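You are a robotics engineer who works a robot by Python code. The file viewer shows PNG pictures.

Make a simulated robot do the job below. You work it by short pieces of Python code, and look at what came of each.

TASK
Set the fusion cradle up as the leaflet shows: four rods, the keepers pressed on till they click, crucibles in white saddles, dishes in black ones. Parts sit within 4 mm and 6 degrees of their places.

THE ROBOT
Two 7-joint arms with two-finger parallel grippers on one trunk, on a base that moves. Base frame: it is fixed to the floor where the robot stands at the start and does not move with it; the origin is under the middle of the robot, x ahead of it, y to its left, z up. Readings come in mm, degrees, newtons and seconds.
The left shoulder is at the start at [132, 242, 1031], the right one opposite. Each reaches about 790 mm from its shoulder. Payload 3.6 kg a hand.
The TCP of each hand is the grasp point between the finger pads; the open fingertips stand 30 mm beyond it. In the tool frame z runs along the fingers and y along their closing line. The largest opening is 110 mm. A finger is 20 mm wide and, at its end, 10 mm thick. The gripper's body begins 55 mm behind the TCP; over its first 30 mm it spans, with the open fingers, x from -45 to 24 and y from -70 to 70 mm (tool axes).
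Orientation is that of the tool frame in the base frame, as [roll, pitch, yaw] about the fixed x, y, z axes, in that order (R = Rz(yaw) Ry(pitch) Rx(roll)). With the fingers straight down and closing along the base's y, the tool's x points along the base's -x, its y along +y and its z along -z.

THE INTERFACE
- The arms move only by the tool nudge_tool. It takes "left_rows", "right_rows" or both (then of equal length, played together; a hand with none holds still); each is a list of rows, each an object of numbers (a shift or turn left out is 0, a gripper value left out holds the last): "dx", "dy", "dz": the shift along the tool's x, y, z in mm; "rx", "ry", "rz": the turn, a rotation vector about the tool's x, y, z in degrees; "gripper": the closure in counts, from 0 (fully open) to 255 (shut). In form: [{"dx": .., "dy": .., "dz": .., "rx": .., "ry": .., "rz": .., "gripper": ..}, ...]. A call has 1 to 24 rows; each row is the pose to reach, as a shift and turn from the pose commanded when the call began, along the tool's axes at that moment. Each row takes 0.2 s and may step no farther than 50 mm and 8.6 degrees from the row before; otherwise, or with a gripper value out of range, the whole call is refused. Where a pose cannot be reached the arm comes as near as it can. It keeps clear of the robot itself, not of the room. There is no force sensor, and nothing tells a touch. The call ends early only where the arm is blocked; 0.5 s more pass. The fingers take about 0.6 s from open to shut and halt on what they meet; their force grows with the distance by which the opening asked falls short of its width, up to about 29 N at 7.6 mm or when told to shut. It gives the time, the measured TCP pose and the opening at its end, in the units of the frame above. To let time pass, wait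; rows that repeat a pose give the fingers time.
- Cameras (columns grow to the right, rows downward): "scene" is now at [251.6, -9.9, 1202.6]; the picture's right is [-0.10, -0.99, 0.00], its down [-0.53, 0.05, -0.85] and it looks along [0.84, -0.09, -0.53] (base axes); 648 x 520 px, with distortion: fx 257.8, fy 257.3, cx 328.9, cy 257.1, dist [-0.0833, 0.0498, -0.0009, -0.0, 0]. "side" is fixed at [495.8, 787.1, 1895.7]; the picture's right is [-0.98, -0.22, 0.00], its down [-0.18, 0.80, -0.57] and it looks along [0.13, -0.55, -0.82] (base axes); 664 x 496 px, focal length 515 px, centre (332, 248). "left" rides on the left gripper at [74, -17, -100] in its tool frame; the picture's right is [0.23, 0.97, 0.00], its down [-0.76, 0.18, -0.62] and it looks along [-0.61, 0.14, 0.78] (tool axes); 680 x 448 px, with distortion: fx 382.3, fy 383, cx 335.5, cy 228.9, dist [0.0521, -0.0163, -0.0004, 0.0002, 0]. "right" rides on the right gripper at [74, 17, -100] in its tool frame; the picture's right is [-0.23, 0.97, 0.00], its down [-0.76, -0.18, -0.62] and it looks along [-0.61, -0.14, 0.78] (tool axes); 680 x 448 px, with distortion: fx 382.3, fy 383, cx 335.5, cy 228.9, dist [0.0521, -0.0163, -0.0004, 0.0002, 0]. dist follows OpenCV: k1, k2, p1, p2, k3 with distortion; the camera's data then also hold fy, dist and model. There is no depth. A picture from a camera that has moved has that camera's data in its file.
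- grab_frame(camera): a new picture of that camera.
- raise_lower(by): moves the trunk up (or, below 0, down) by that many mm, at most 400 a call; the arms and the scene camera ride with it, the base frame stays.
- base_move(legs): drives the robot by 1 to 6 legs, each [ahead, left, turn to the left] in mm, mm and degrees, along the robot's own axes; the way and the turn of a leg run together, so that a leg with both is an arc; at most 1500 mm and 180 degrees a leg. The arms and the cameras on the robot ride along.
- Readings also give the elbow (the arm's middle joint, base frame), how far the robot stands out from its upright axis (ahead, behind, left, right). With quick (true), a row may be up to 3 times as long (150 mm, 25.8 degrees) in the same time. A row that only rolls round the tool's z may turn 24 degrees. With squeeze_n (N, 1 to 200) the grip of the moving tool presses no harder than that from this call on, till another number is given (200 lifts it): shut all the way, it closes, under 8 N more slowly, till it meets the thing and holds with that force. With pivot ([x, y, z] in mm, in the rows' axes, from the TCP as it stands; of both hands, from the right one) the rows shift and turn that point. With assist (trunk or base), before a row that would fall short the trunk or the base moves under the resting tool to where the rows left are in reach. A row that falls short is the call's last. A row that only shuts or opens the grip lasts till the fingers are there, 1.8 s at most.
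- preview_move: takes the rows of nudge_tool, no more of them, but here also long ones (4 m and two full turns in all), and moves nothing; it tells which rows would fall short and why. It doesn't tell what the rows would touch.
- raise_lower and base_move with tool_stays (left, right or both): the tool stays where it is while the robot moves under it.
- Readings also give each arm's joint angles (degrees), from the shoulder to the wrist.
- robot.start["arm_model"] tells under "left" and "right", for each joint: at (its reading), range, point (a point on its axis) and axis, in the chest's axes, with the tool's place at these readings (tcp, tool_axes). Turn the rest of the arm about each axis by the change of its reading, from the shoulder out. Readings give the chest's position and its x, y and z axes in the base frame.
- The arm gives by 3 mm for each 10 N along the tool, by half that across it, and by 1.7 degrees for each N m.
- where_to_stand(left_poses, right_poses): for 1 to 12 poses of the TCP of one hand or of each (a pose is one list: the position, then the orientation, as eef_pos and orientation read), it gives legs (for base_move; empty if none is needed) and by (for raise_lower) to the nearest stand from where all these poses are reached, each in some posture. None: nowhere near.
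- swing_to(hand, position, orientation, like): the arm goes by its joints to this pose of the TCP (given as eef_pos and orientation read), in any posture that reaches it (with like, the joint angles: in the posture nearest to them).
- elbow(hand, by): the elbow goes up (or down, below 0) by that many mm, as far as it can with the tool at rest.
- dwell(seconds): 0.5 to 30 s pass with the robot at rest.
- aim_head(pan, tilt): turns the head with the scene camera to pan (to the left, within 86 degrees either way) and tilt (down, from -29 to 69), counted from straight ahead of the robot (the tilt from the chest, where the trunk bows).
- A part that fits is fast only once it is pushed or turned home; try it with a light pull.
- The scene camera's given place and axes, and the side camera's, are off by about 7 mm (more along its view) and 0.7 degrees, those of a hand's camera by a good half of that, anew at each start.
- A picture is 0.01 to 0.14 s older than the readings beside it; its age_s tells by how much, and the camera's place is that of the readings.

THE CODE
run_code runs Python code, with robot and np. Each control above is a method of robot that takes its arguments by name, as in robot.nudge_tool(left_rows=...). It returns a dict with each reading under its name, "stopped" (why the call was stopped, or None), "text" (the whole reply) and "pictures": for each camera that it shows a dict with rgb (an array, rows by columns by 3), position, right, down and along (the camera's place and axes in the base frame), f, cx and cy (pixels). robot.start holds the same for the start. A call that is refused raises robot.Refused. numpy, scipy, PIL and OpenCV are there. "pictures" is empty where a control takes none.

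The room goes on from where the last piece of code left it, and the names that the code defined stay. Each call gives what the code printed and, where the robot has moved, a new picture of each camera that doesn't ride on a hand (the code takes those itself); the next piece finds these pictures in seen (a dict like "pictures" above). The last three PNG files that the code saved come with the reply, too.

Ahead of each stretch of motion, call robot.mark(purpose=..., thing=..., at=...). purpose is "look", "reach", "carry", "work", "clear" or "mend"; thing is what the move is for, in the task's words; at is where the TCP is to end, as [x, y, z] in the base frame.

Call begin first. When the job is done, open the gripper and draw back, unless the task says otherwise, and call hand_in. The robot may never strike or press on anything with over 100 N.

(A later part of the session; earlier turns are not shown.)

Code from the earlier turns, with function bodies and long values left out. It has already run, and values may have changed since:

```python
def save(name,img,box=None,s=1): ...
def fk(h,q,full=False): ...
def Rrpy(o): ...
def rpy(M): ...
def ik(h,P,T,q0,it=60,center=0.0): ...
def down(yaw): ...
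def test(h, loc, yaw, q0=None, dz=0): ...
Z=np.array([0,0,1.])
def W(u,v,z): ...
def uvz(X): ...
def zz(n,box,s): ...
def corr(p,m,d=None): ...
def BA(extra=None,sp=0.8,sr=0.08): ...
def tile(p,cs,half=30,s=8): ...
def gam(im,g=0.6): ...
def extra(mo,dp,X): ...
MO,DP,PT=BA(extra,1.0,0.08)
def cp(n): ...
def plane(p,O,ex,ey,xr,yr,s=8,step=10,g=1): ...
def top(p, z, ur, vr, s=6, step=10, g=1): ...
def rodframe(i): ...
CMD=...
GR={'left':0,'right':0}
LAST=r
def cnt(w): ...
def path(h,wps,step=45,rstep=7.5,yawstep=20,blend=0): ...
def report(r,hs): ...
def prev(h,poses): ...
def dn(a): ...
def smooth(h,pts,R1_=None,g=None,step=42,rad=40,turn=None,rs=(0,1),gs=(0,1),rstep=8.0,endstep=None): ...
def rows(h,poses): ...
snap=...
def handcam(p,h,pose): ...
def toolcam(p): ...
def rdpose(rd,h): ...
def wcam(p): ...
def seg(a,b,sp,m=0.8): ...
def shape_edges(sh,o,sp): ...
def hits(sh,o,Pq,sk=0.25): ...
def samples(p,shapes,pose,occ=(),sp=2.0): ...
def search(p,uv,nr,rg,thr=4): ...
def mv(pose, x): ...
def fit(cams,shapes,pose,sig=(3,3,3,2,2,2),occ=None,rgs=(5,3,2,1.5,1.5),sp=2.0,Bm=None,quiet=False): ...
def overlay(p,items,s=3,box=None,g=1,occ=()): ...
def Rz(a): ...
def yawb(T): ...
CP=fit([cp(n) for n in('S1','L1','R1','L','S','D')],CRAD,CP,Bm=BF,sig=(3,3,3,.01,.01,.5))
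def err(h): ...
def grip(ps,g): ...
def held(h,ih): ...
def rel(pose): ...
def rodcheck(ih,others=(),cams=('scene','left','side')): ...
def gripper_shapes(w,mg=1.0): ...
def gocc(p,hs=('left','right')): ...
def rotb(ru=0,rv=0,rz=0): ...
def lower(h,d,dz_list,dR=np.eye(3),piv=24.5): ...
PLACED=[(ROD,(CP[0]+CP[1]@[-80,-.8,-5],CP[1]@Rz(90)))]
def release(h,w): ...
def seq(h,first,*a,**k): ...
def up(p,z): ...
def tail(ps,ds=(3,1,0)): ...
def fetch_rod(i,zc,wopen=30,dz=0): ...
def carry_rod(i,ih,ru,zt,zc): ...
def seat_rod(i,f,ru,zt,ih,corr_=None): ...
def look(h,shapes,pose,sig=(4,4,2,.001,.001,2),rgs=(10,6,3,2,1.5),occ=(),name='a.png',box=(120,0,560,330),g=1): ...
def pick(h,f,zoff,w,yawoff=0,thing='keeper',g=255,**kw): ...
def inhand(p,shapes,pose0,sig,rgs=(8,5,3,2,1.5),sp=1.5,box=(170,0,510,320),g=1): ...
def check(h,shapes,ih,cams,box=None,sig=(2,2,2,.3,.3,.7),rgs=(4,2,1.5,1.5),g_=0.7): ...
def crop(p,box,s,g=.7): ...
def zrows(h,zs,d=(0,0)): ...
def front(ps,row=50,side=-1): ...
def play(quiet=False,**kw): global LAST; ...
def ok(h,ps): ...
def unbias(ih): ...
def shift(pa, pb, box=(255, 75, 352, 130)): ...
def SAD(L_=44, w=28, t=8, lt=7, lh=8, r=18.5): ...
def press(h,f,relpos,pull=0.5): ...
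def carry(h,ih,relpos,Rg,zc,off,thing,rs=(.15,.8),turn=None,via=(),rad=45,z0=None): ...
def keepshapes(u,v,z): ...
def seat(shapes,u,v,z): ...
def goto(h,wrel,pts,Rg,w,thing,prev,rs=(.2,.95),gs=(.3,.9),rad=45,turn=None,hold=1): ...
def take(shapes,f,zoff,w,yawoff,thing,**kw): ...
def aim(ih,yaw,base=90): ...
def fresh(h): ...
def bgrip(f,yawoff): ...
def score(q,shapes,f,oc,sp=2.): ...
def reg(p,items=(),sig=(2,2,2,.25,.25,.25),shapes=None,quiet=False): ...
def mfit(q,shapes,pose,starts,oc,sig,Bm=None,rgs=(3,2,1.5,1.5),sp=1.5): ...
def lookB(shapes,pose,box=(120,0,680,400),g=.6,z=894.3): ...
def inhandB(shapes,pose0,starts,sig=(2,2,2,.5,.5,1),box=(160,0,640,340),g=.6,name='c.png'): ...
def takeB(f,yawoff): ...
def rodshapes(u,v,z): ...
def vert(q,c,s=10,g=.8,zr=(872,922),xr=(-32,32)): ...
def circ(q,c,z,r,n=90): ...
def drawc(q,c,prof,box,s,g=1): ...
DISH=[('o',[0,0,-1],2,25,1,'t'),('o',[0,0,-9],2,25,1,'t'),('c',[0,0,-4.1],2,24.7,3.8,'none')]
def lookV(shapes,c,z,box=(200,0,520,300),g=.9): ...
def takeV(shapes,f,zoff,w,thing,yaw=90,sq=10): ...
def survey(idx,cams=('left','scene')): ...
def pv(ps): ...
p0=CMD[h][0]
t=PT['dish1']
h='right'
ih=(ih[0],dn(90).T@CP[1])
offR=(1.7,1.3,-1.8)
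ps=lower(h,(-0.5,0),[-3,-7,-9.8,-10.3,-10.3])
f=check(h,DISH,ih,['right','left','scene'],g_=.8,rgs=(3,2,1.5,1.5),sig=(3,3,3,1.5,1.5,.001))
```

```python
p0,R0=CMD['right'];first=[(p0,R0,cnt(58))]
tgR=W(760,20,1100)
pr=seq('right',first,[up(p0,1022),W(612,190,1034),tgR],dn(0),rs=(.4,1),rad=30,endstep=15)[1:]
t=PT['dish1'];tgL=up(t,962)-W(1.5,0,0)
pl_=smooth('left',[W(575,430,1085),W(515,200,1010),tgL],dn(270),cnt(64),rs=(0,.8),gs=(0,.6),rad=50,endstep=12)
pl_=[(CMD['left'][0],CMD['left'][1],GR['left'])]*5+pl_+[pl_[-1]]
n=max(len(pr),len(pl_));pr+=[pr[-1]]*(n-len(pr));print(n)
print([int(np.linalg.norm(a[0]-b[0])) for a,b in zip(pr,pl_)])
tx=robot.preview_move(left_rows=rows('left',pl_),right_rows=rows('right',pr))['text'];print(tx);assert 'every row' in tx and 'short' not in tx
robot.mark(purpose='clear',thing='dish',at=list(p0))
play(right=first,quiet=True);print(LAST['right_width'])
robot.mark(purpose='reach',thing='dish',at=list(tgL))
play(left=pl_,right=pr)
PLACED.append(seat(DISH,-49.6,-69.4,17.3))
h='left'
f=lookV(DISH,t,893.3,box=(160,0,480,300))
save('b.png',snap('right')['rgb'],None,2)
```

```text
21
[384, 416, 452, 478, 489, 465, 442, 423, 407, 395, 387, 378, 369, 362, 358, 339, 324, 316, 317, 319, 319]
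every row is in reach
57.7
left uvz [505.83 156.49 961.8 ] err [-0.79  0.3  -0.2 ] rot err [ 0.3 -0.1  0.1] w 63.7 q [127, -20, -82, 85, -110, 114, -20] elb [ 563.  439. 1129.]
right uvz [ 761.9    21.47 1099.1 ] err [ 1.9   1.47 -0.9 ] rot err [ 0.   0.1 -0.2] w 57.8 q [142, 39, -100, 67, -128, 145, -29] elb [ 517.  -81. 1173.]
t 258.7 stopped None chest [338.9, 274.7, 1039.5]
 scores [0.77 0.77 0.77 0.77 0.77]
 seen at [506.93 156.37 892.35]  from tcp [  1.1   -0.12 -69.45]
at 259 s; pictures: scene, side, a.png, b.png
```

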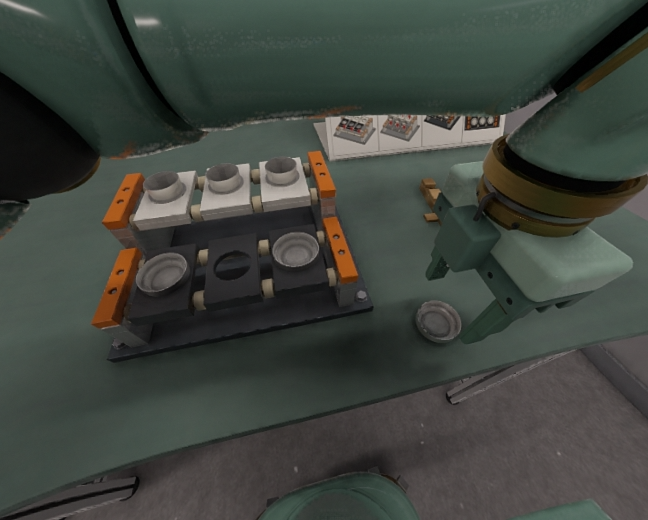

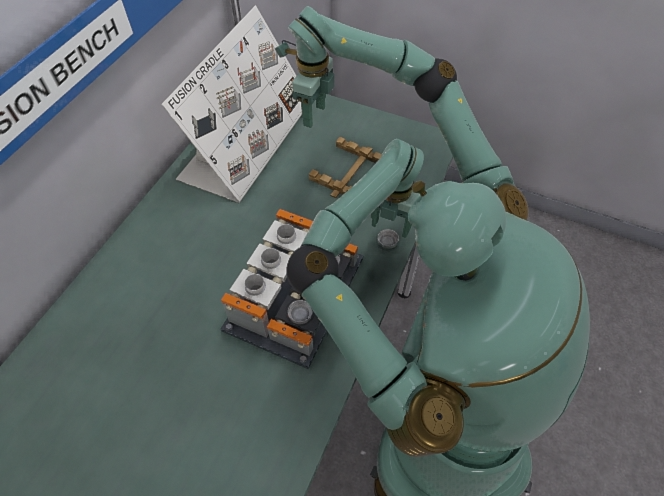

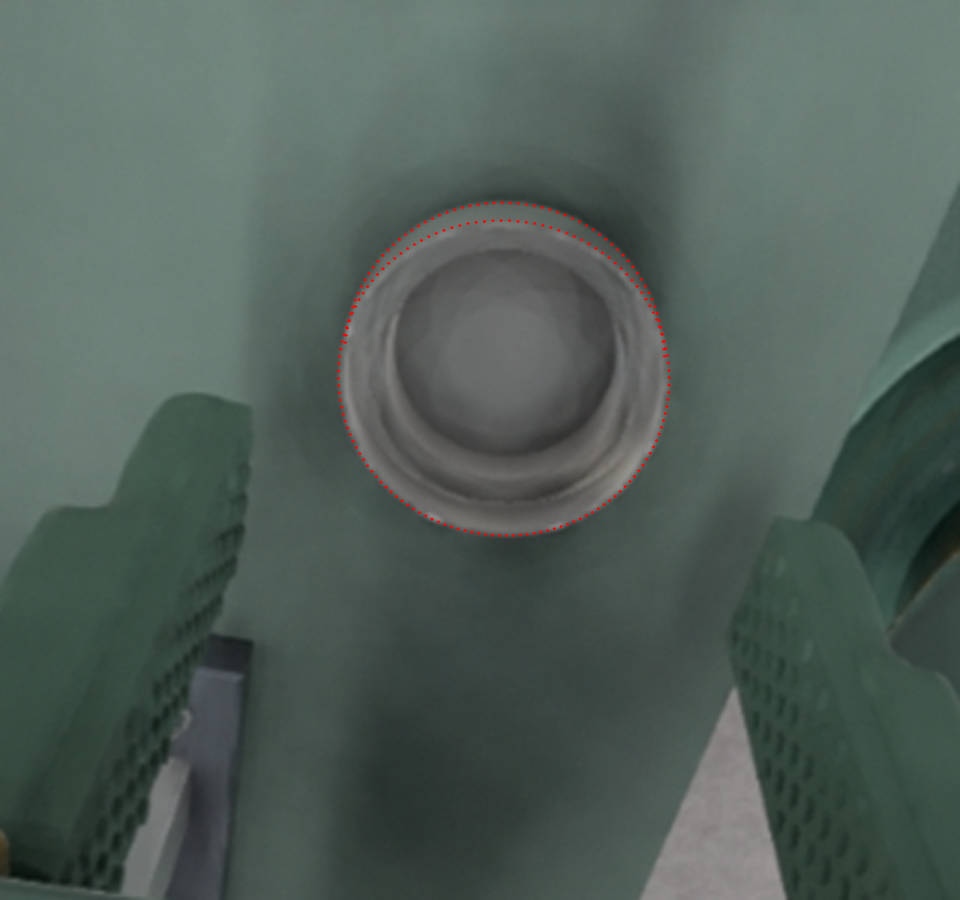

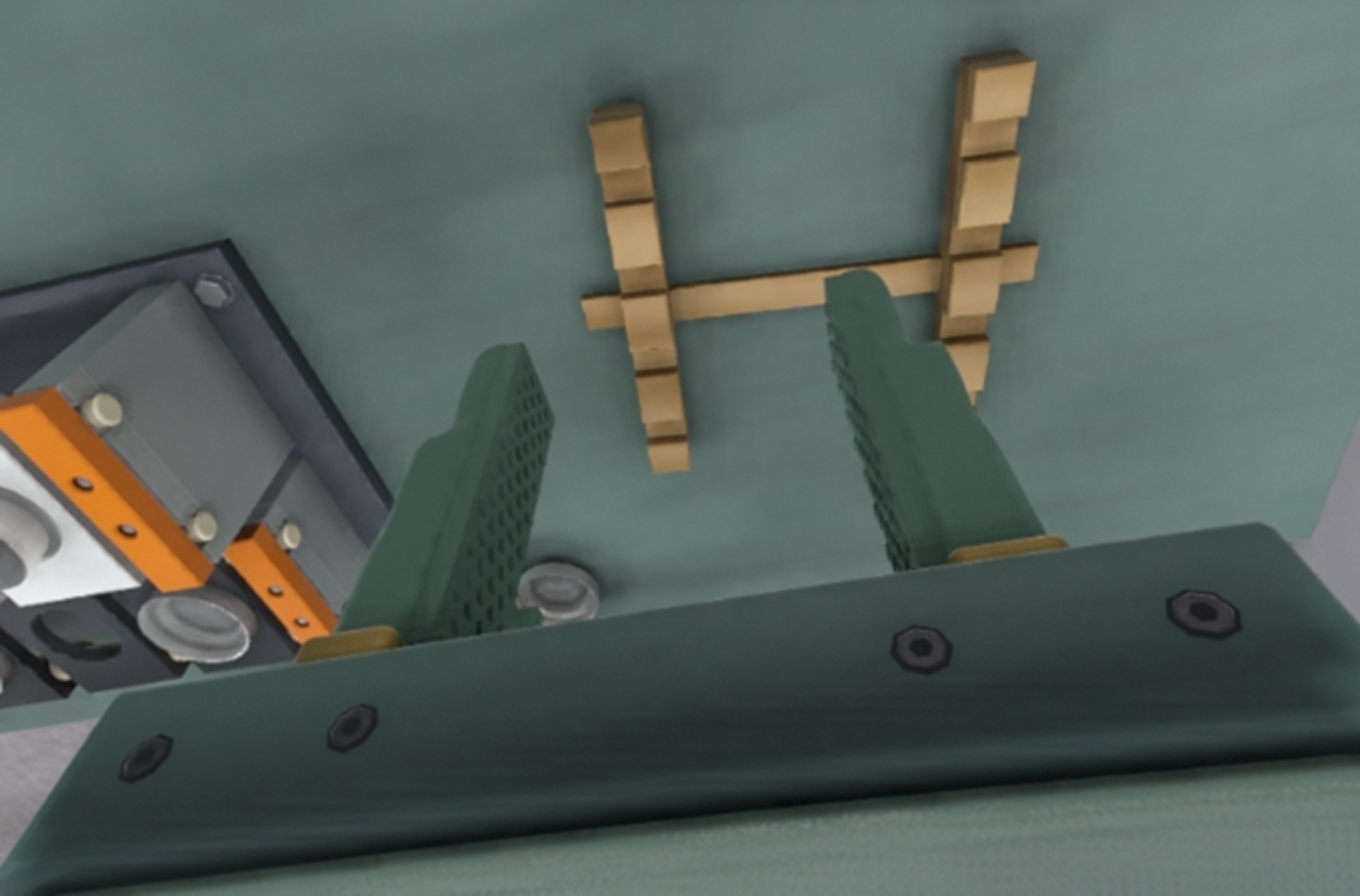

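```python
def pick(h,f,zoff,w,yawoff=0,thing='keeper',g=255,**kw):
    e0=W(.7,-1.2,-2.1) if h=='right' else W(.3,0,0);e=e0+.5*(err(h)-e0);tg=f[0]+Z*zoff-e
    Rg=dn(yawb(f[1])+yawoff)
    p0=CMD[h][0];mid=up(tg,p0[2]-.4*(p0[2]-tg[2]))
    ps=tail(smooth(h,[mid,tg],Rg,cnt(w),rs=(0,.5),gs=(0,.5),endstep=5,rad=8),(2,0))
    robot.mark(purpose='reach',thing=thing,at=list(tg))
    play(**{h:grip(ps,g)},**kw)
h='left'
ih=takeV(DISH,f,23.3,64,'dish',yaw=270)
assert 47<LAST['left_width']<51 and abs(ih[0][0])<4 and ih[0][2]<26
ih=(ih[0],dn(270).T@CP[1])
carry(h,ih,(-49.5,0.9,28),dn(270),1020,(0.8,0,0),'dish',rad=30,z0=1005,via=[W(575,270,1020)],rs=(.15,.7))
f=check(h,DISH,ih,['left','right','scene'],g_=.8,rgs=(3,2,1.5,1.5),sig=(3,3,3,1.5,1.5,.001))
```

```text
left uvz [508.7  156.95 918.4 ] err [1.52 0.73 2.65] rot err [0.2  0.2  0.16] w 49.7 q [121, -20, -85, 88, -114, 111, -17] elb [ 572.  439. 1097.]
t 261.2 stopped None chest [339.4, 274.3, 1036.2]
 scores [0.64 0.64 0.64 0.64 0.49]
 in hand [ 0.77  0.09 23.44] [-0.08 -0.34 -0.  ]
every row is in reach 13
left uvz [600.38 377.6  990.7 ] err [2.94 1.62 1.13] rot err [-0.1 -0.  -0. ] w 49.7 q [128, 22, -83, 111, -107, 119, -38] elb [ 580.  661. 1135.]
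t 264.1 stopped None chest [339.6, 273.8, 1034.2]
 reg left score 0.63 shift [-0.39  1.09 -0.78]
in-hand pose, camera registered [-46.94   1.36  29.96] yaw 0.01 up leans [0.05 0.07]
 fit dx [ 0.02 -0.1   0.55 -0.47 -0.06  0.  ] sd [0.13 0.23 0.49 0.66 0.65 0.  ] n 184 med 0.26
['left'] [-46.92   1.27  30.51] yaw 0.01 up leans [-0.01  0.54]
 fit dx [-0.02  0.13 -0.77  2.16  0.38  0.  ] sd [0.12 0.14 0.24 0.47 0.69 0.  ] n 412 med 0.37
['left', 'right', 'scene'] [-46.97   1.49  29.19] yaw 0.02 up leans [ 0.42 -2.09]
at 264 s; pictures: scene, side, c.png, a.png, b.png
```

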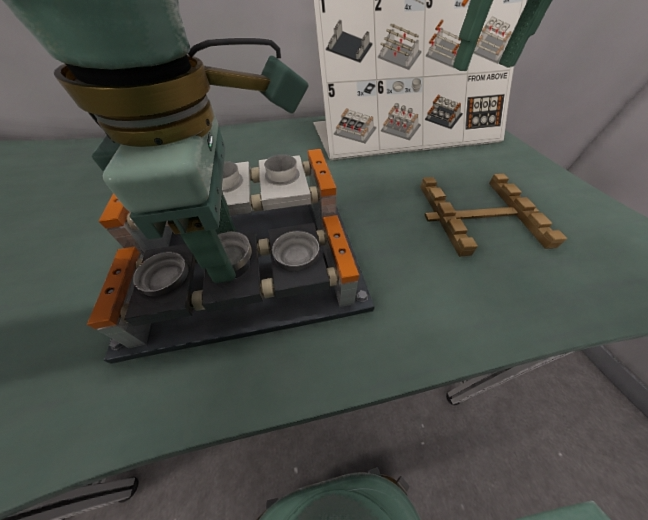

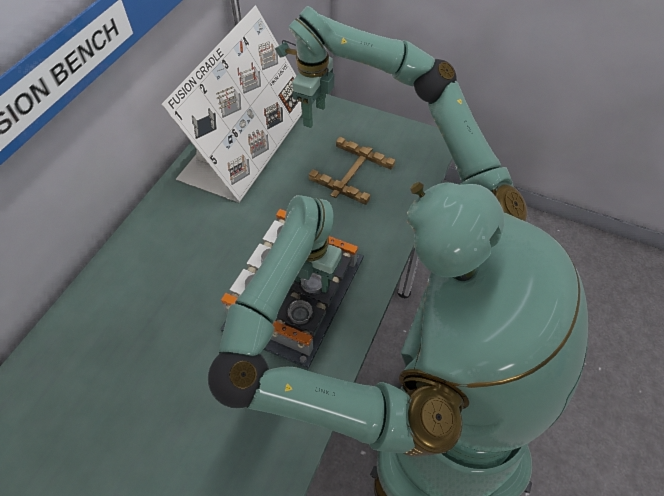

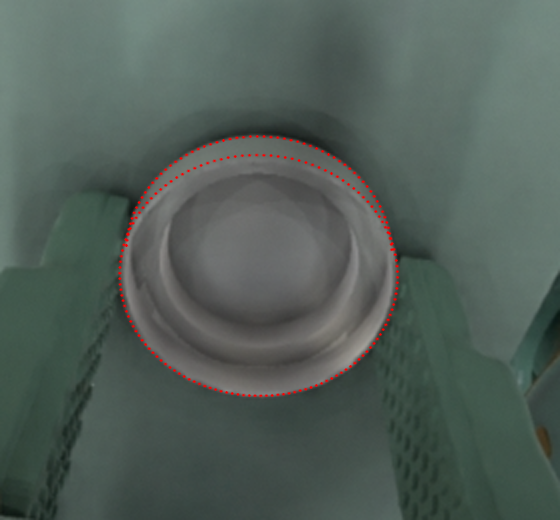

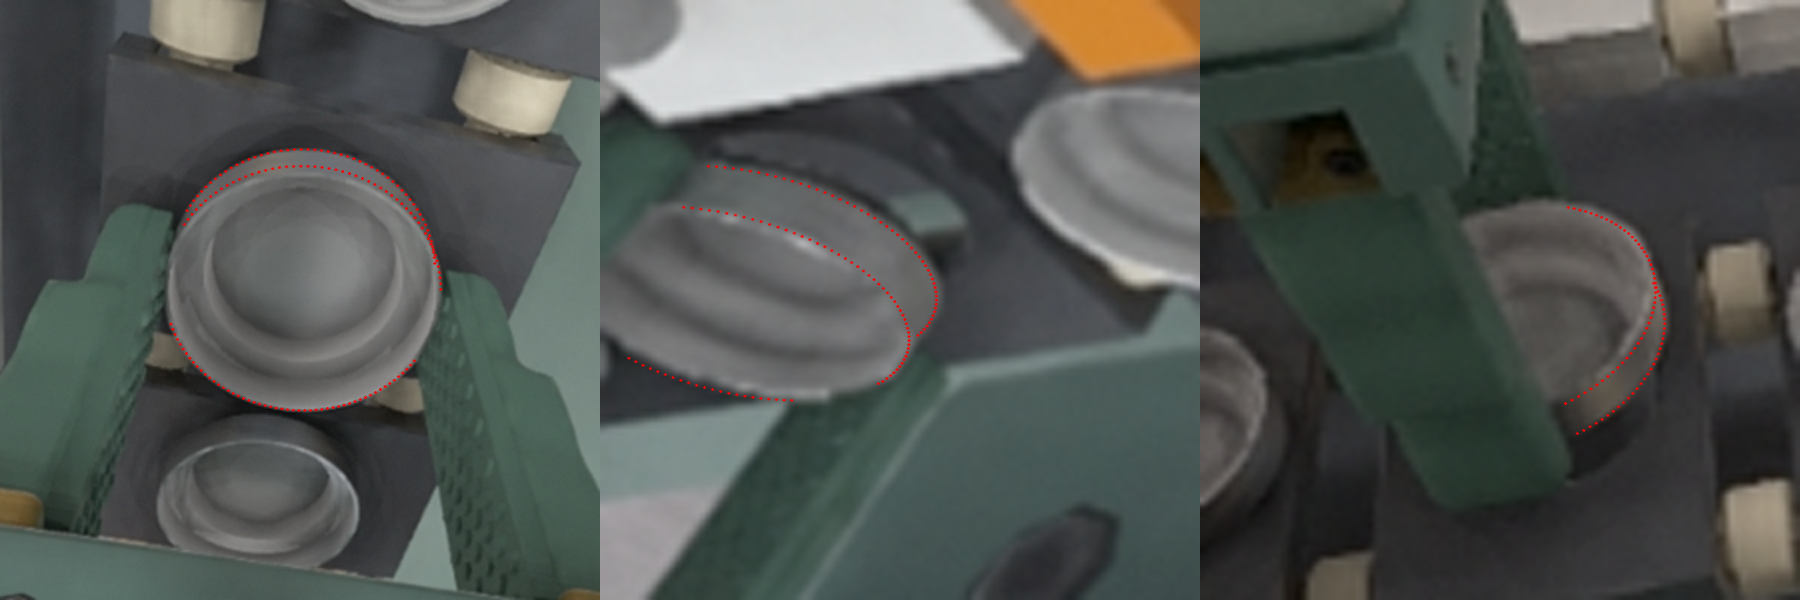

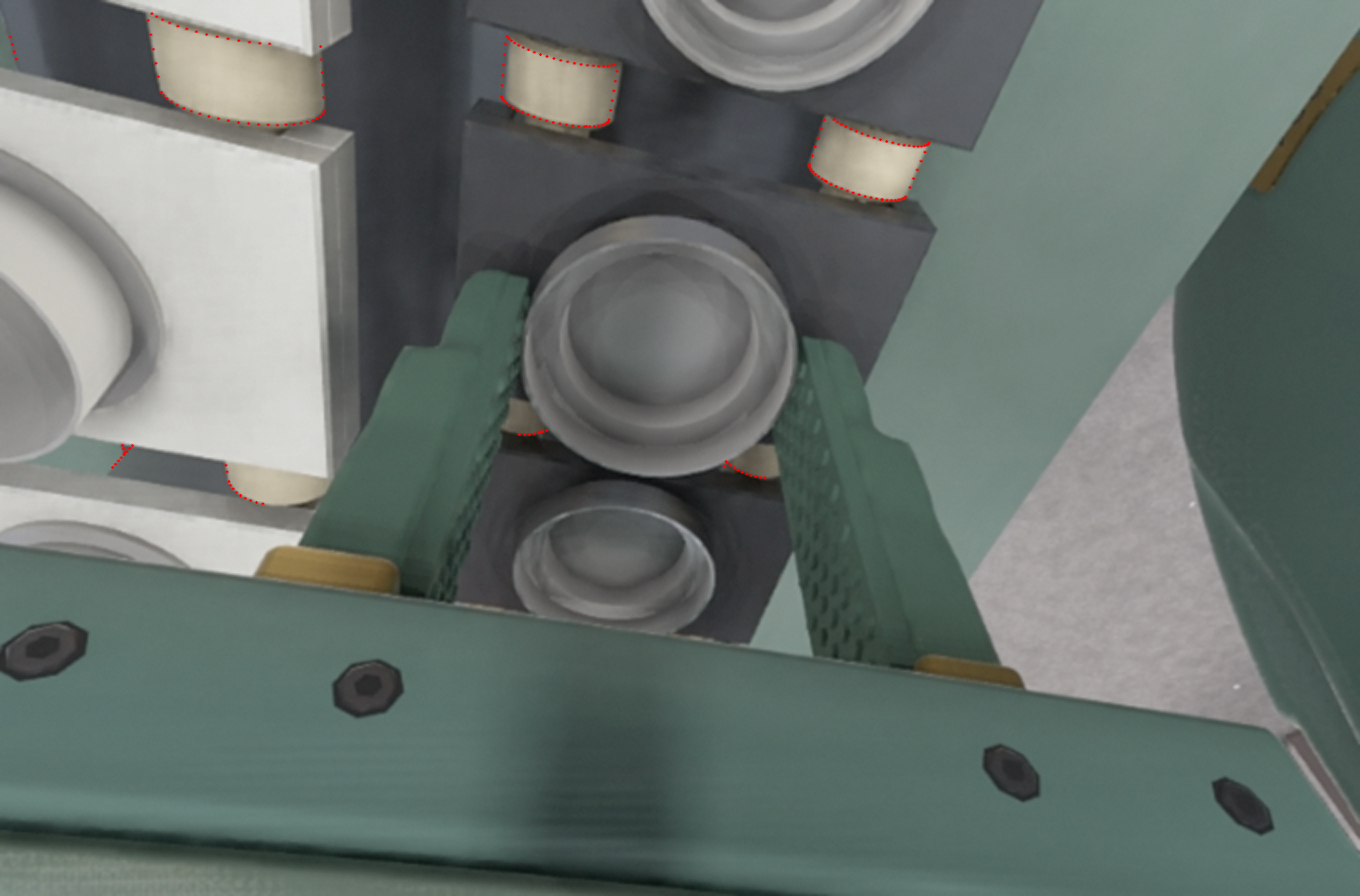

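```python
ps=lower(h,(-2.2,-0.2),[-1.5,-4.5,-8.5,-11.8,-12.5,-12.5])
robot.mark(purpose='carry',thing='dish',at=list(ps[-1][0]))
play(left=ps)
f=check(h,DISH,ih,['left','right','scene'],g_=.8,rgs=(3,2,1.5,1.5),sig=(3,3,3,1.5,1.5,.001))
```

```text
left uvz [596.81 376.6  978.1 ] err [1.57 0.82 1.03] rot err [-0.   0.   0.1] w 49.7 q [127, 22, -83, 112, -108, 118, -36] elb [ 585.  665. 1130.]
t 265.4 stopped None chest [339.4, 273.8, 1034.3]
 reg left score 0.63 shift [-0.05  1.33 -1.44]
in-hand pose, camera registered [-50.87   0.25  18.  ] yaw 0.03 up leans [ 0.04 -0.02]
 fit dx [-0.06  0.07  0.35 -0.4  -0.06  0.  ] sd [0.11 0.27 0.52 0.62 0.51 0.  ] n 170 med 0.15
['left'] [-50.93   0.31  18.35] yaw 0.03 up leans [-0.02  0.39]
 fit dx [-0.15  0.54 -0.71  0.81  0.05 -0.  ] sd [0.12 0.21 0.37 0.51 0.6  0.  ] n 420 med 0.44
['left', 'right', 'scene'] [-51.02   0.79  17.3 ] yaw 0.03 up leans [ 0.08 -0.83]
at 265 s; pictures: scene, side, a.png, b.png
```

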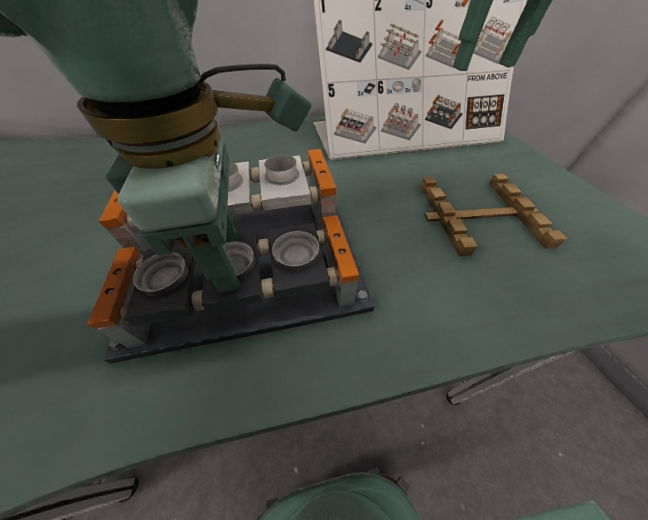

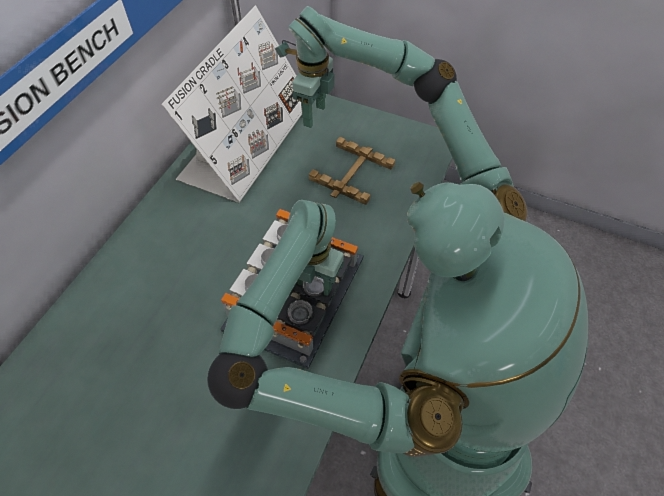

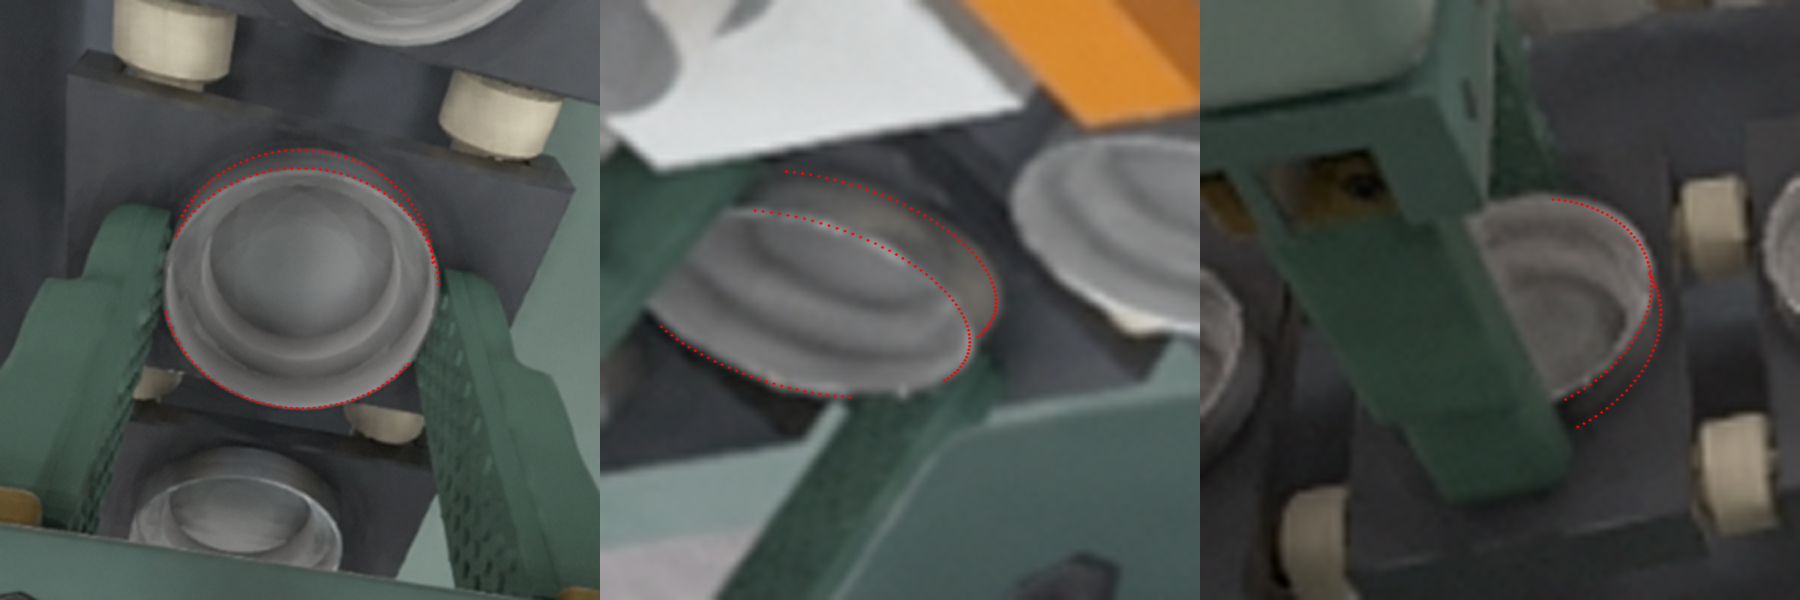

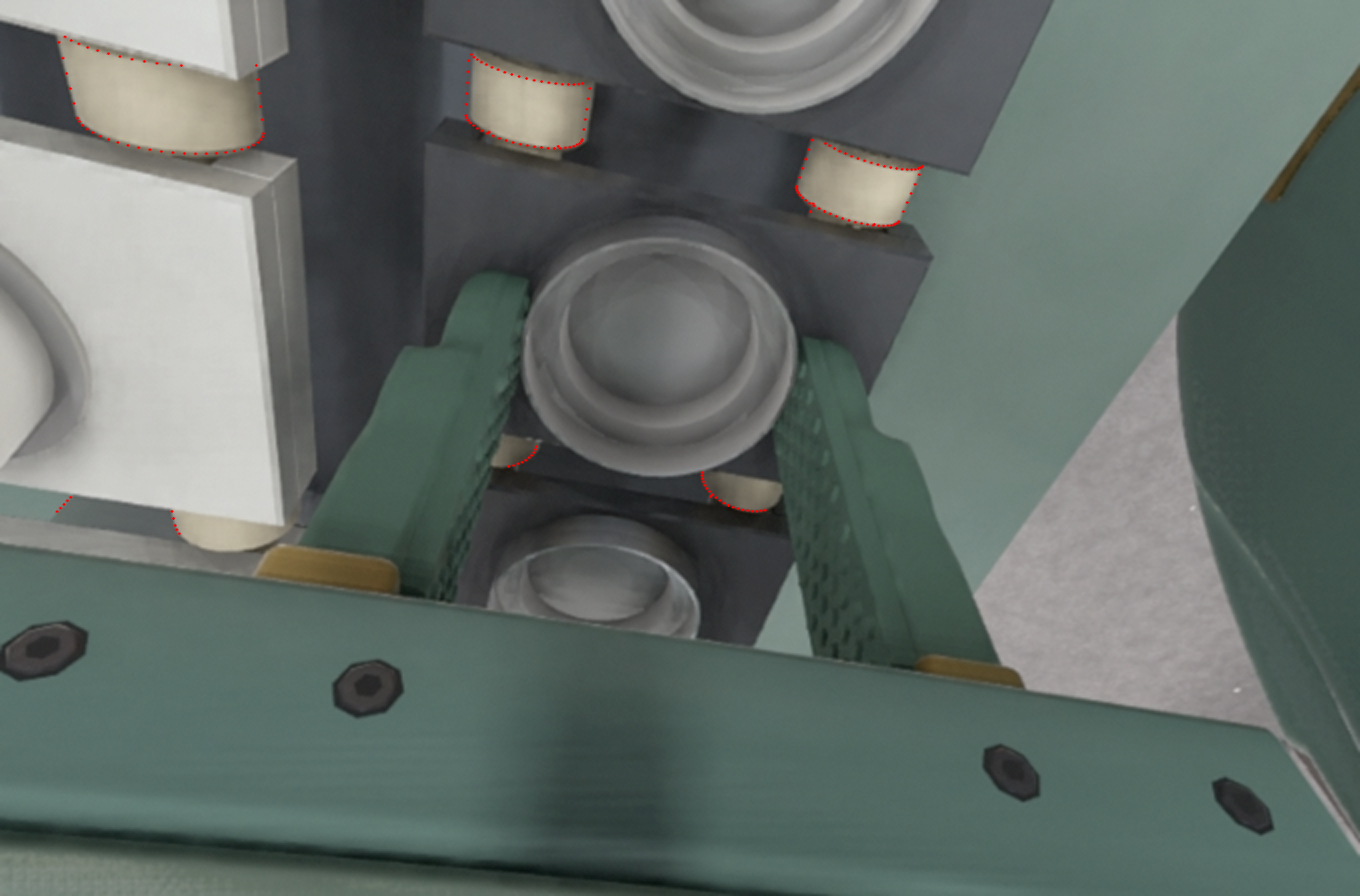

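```python
p0,R0=CMD['left'];first=[(p0,R0,cnt(58))]
tgL=W(735,625,1120)
pl_=seq('left',first,[up(p0,1068),tgL],dn(0),0,rs=(.25,1),gs=(.3,.9),rad=35,endstep=12)[1:];pl_+=[pl_[-1]]
pr=[(CMD['right'][0],CMD['right'][1],g_) for g_ in np.linspace(GR['right'],0,len(pl_))]
ok('left',pl_)
robot.mark(purpose='clear',thing='dish',at=list(tgL))
play(left=first,quiet=True);print(LAST['left_width'])
play(left=pl_,right=pr)
PLACED.append(seat(DISH,-50.8,.7,17.3))
qs=survey(range(0,20),('left','right','scene'))
save('a.png',qs[0]['rgb'],(400,60,680,380),4);save('b.png',qs[1]['rgb'],(0,100,240,380),4);save('c.png',crop(qs[2],(70,130,390,380),5,.7))
```

```text
every row is in reach 15
57.4
left uvz [ 737.26  625.67 1120.1 ] err [2.26 0.67 0.1 ] rot err [-0.2 -0.   0.1] w 108.9 q [149, 39, -105, 72, -120, 144, -24] elb [ 504.  749. 1193.]
right uvz [ 761.31   21.87 1099.5 ] err [ 1.31  1.87 -0.5 ] rot err [-0.1 -0.3 -0.2] w 109.8 q [143, 39, -100, 67, -128, 145, -29] elb [ 517.  -84. 1173.]
t 269.9 stopped None chest [340.5, 273.6, 1034.4]
0 [-80.3   1.1  -5. ] -> [-79.16   1.31  -5.7 ] yaw 90.17 lean [ 0.   -0.17]
1 [-20.4   1.2  -5. ] -> [-20.57   1.16  -5.44] yaw 89.92 lean [-0.   -0.09]
2 [19.8  1.  29.8] -> [20.18  0.43 29.34] yaw 89.88 lean [-0.    0.38]
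3 [79.6 -0.4 29.7] -> [79.91 -0.21 29.64] yaw 90.01 lean [0.   0.02]
4 [  50.  -118.    42.5] -> [  50.57 -117.97   42.5 ] yaw -0.40 lean [-0.18 -0.97]
5 [ -50.  -118.     7.5] -> [ -50.44 -118.      7.73] yaw -0.18 lean [-0.04  0.9 ]
6 [ 50.  118.   42.5] -> [ 50.37 118.    42.48] yaw -0.01 lean [-0.43 -0.09]
7 [-50.  118.    7.5] -> [-50.02 118.01   7.57] yaw -0.07 lean [-0.09 -0.04]
8 [49.8 70.7 42.9] -> [49.56 70.89 42.77] yaw -0.94 lean [0.2  0.26]
9 [50.1  0.  42.9] -> [49.81  0.1  42.78] yaw -0.59 lean [0.07 0.36]
10 [ 50.4 -69.1  42.9] -> [ 49.77 -69.06  42.24] yaw -0.54 lean [ 0.56 -0.19]
11 [-50.8  71.3   7.9] -> [-50.8   71.37   7.75] yaw 0.17 lean [ 0.19 -0.22]
12 [-49.6   1.    7.9] -> [-48.41   1.18   7.78] yaw 0.16 lean [-0.02 -0.6 ]
13 [-49.3 -69.3   7.9] -> [-49.16 -69.4    7.51] yaw -0.09 lean [-0.1  -0.17]
14 [49.8 69.8 60. ] -> [50.   69.64 60.79] yaw -0.00 lean [-0.2  -0.46]
15 [50.5  0.4 60.5] -> [50.62  0.5  61.02] yaw 0.00 lean [-0.26 -0.23]
16 [ 50.  -69.1  60.7] -> [ 50.23 -69.25  60.54] yaw 0.00 lean [ 0.67 -0.12]
17 [-50.4  71.1  16.5] -> [-50.28  71.34  17.06] yaw -0.00 lean [-0.61 -0.04]
18 [-49.6 -69.4  17.3] -> [-50.06 -69.2   17.61] yaw -0.00 lean [0.12 0.62]
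19 [-50.8   0.7  17.3] -> [-48.     0.82  17.35] yaw -0.00 lean [ 0.15 -1.12]
at 270 s; pictures: scene, side, a.png, b.png, c.png
```

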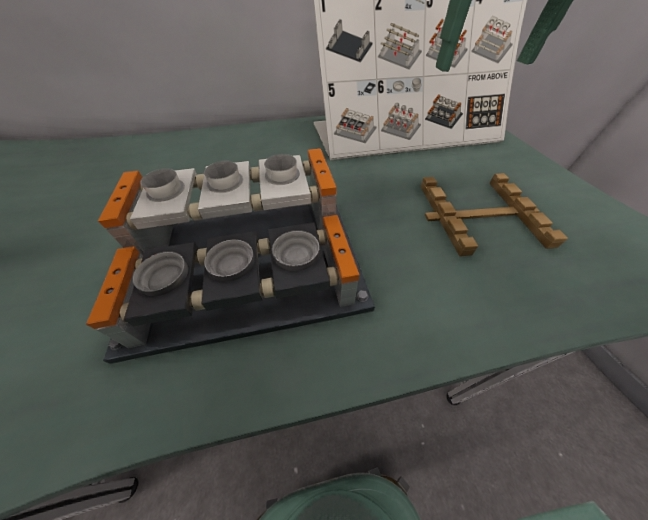

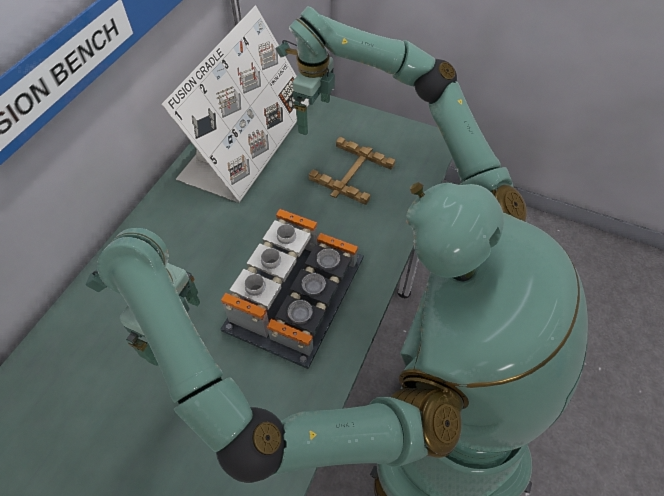

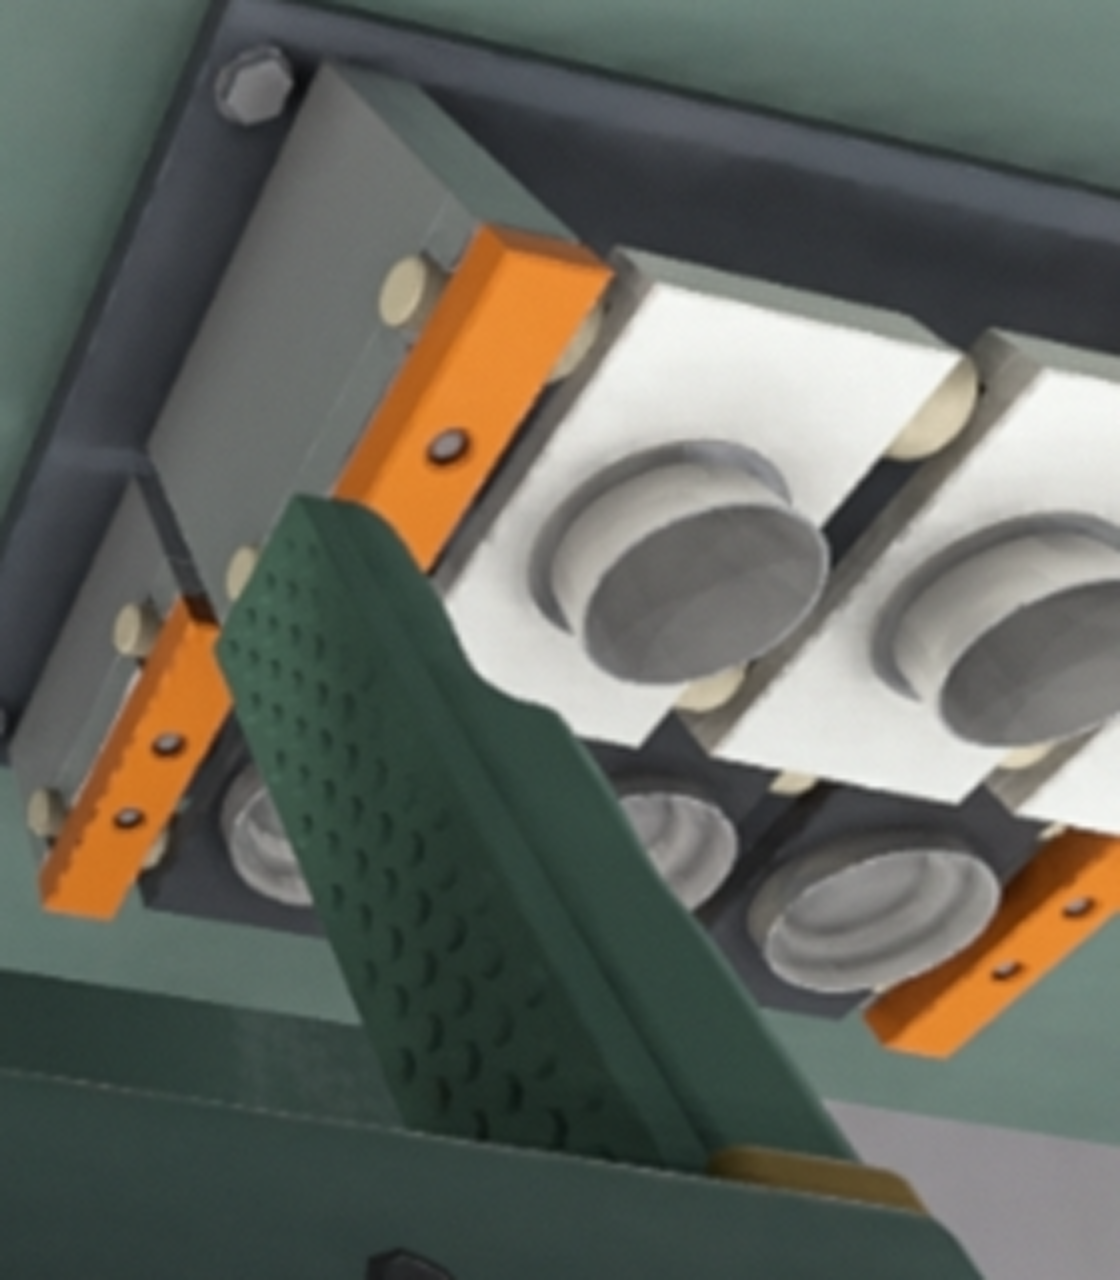

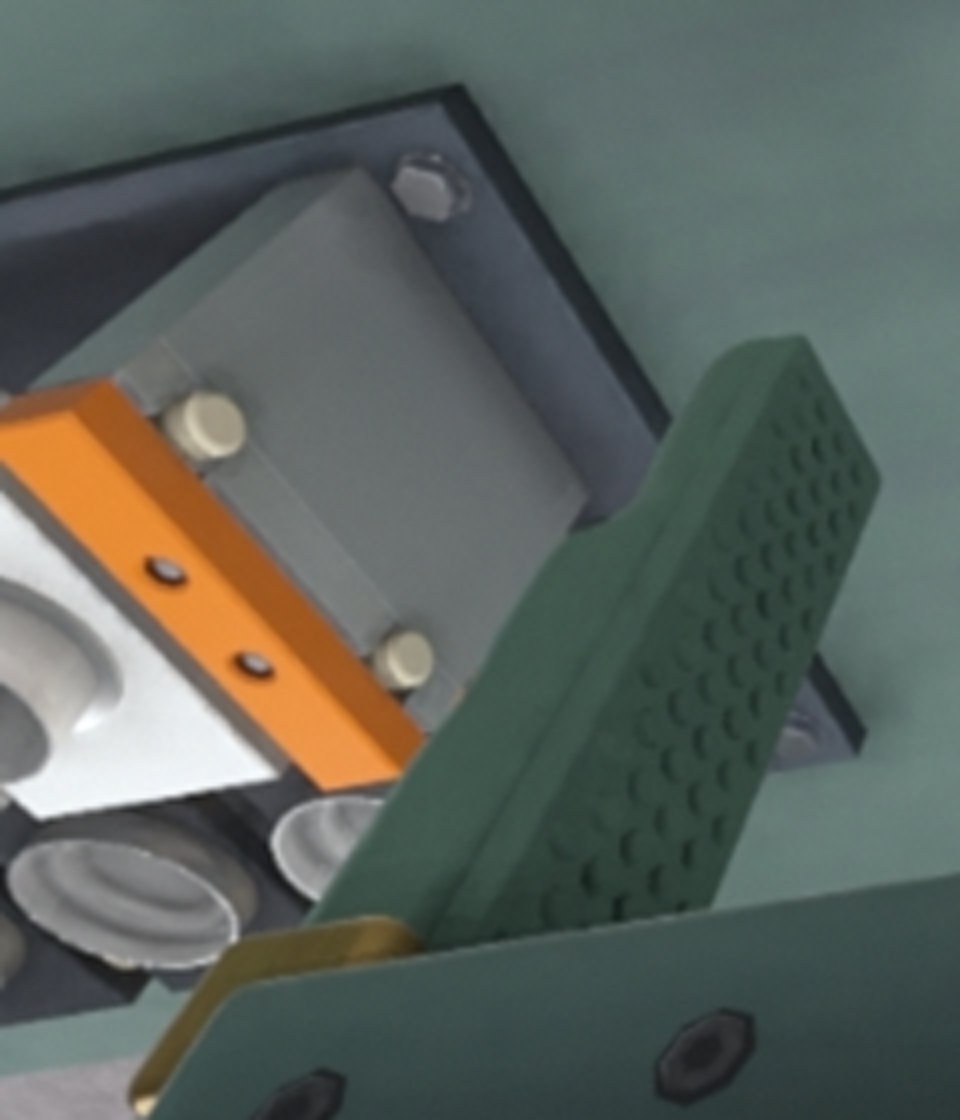

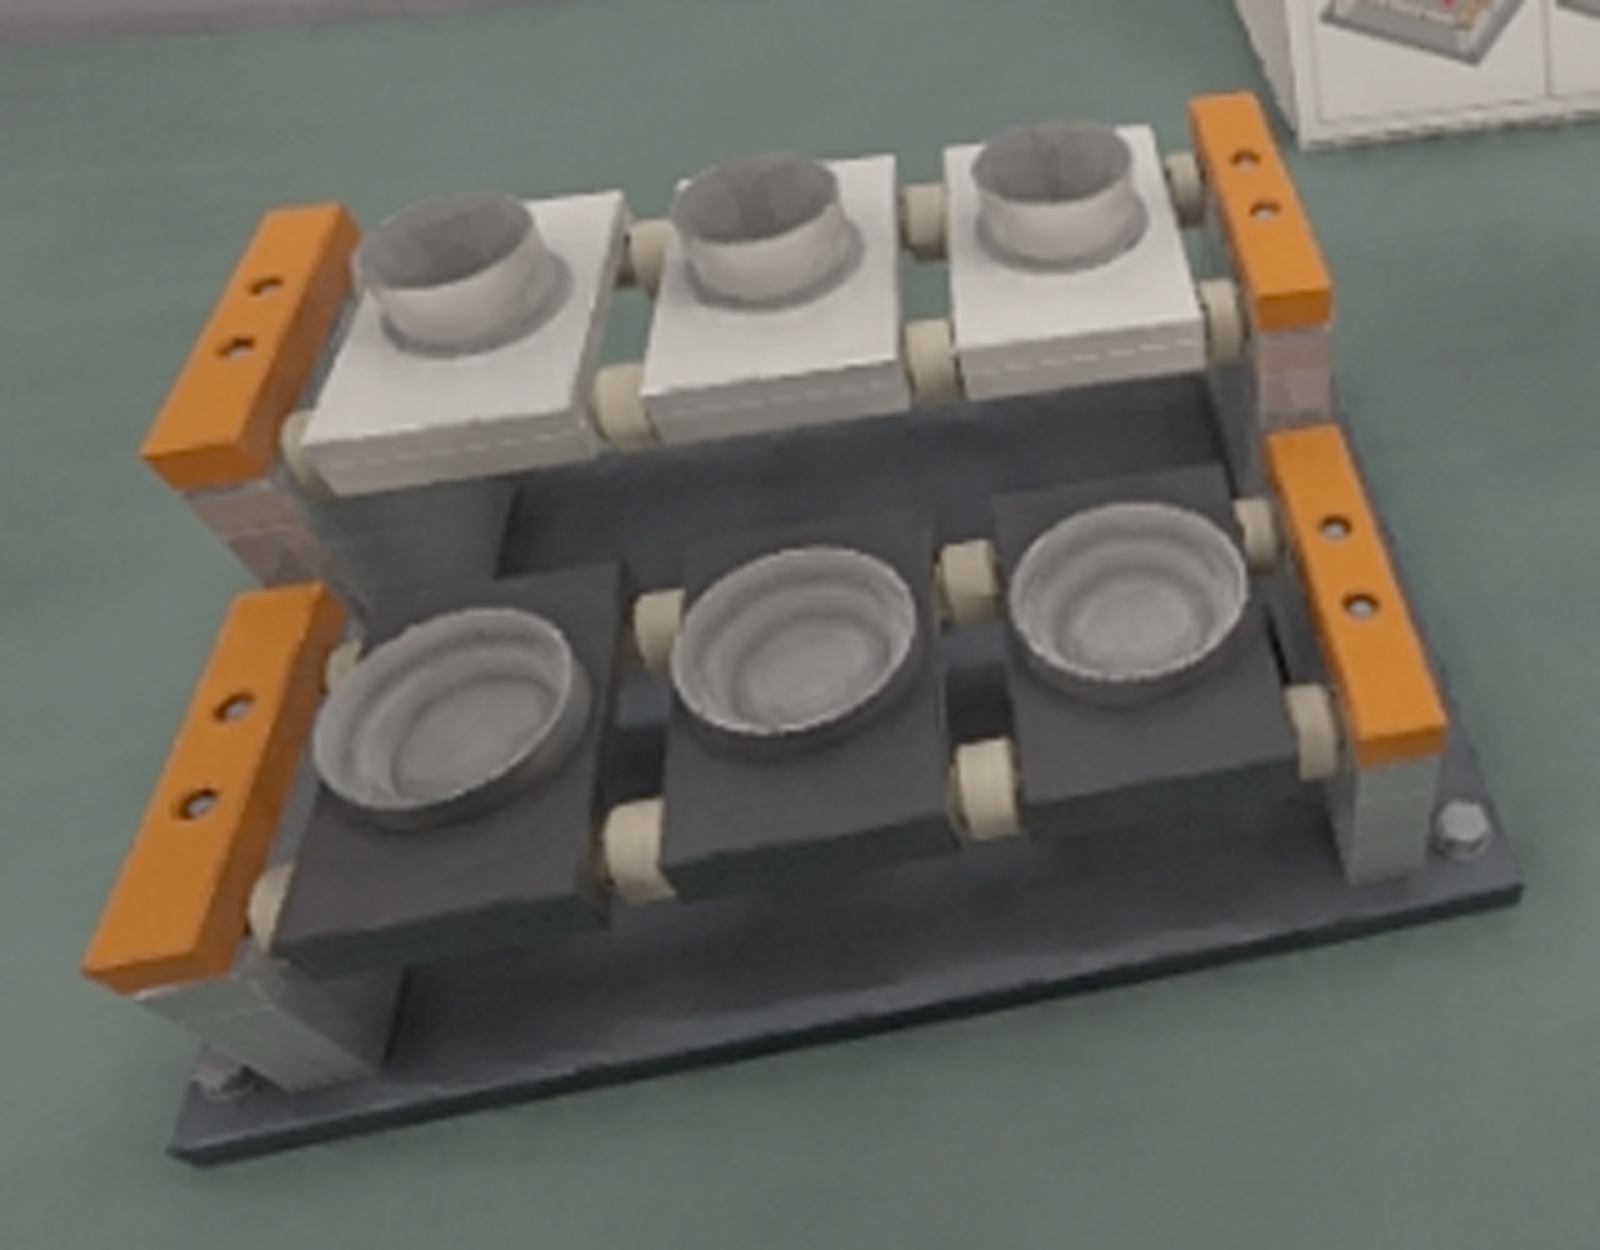

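```python
ps_=snap('scene');q=reg(ps_,PLACED,quiet=True)
save('a.png',crop(ps_,(322,62,520,160),8,1))
sd=snap('side')
save('b.png',crop(sd,(205,195,385,380),7,.8))
print(LAST['left_width'],LAST['right_width'],rel((np.array(LAST['left_eef_pos']),0)),rel((np.array(LAST['right_eef_pos']),0)))
```

```text
108.9 109.8 [ 89.78 251.28 181.97] [ 113.45 -352.54  161.36]
at 270 s; pictures: a.png, b.png
```

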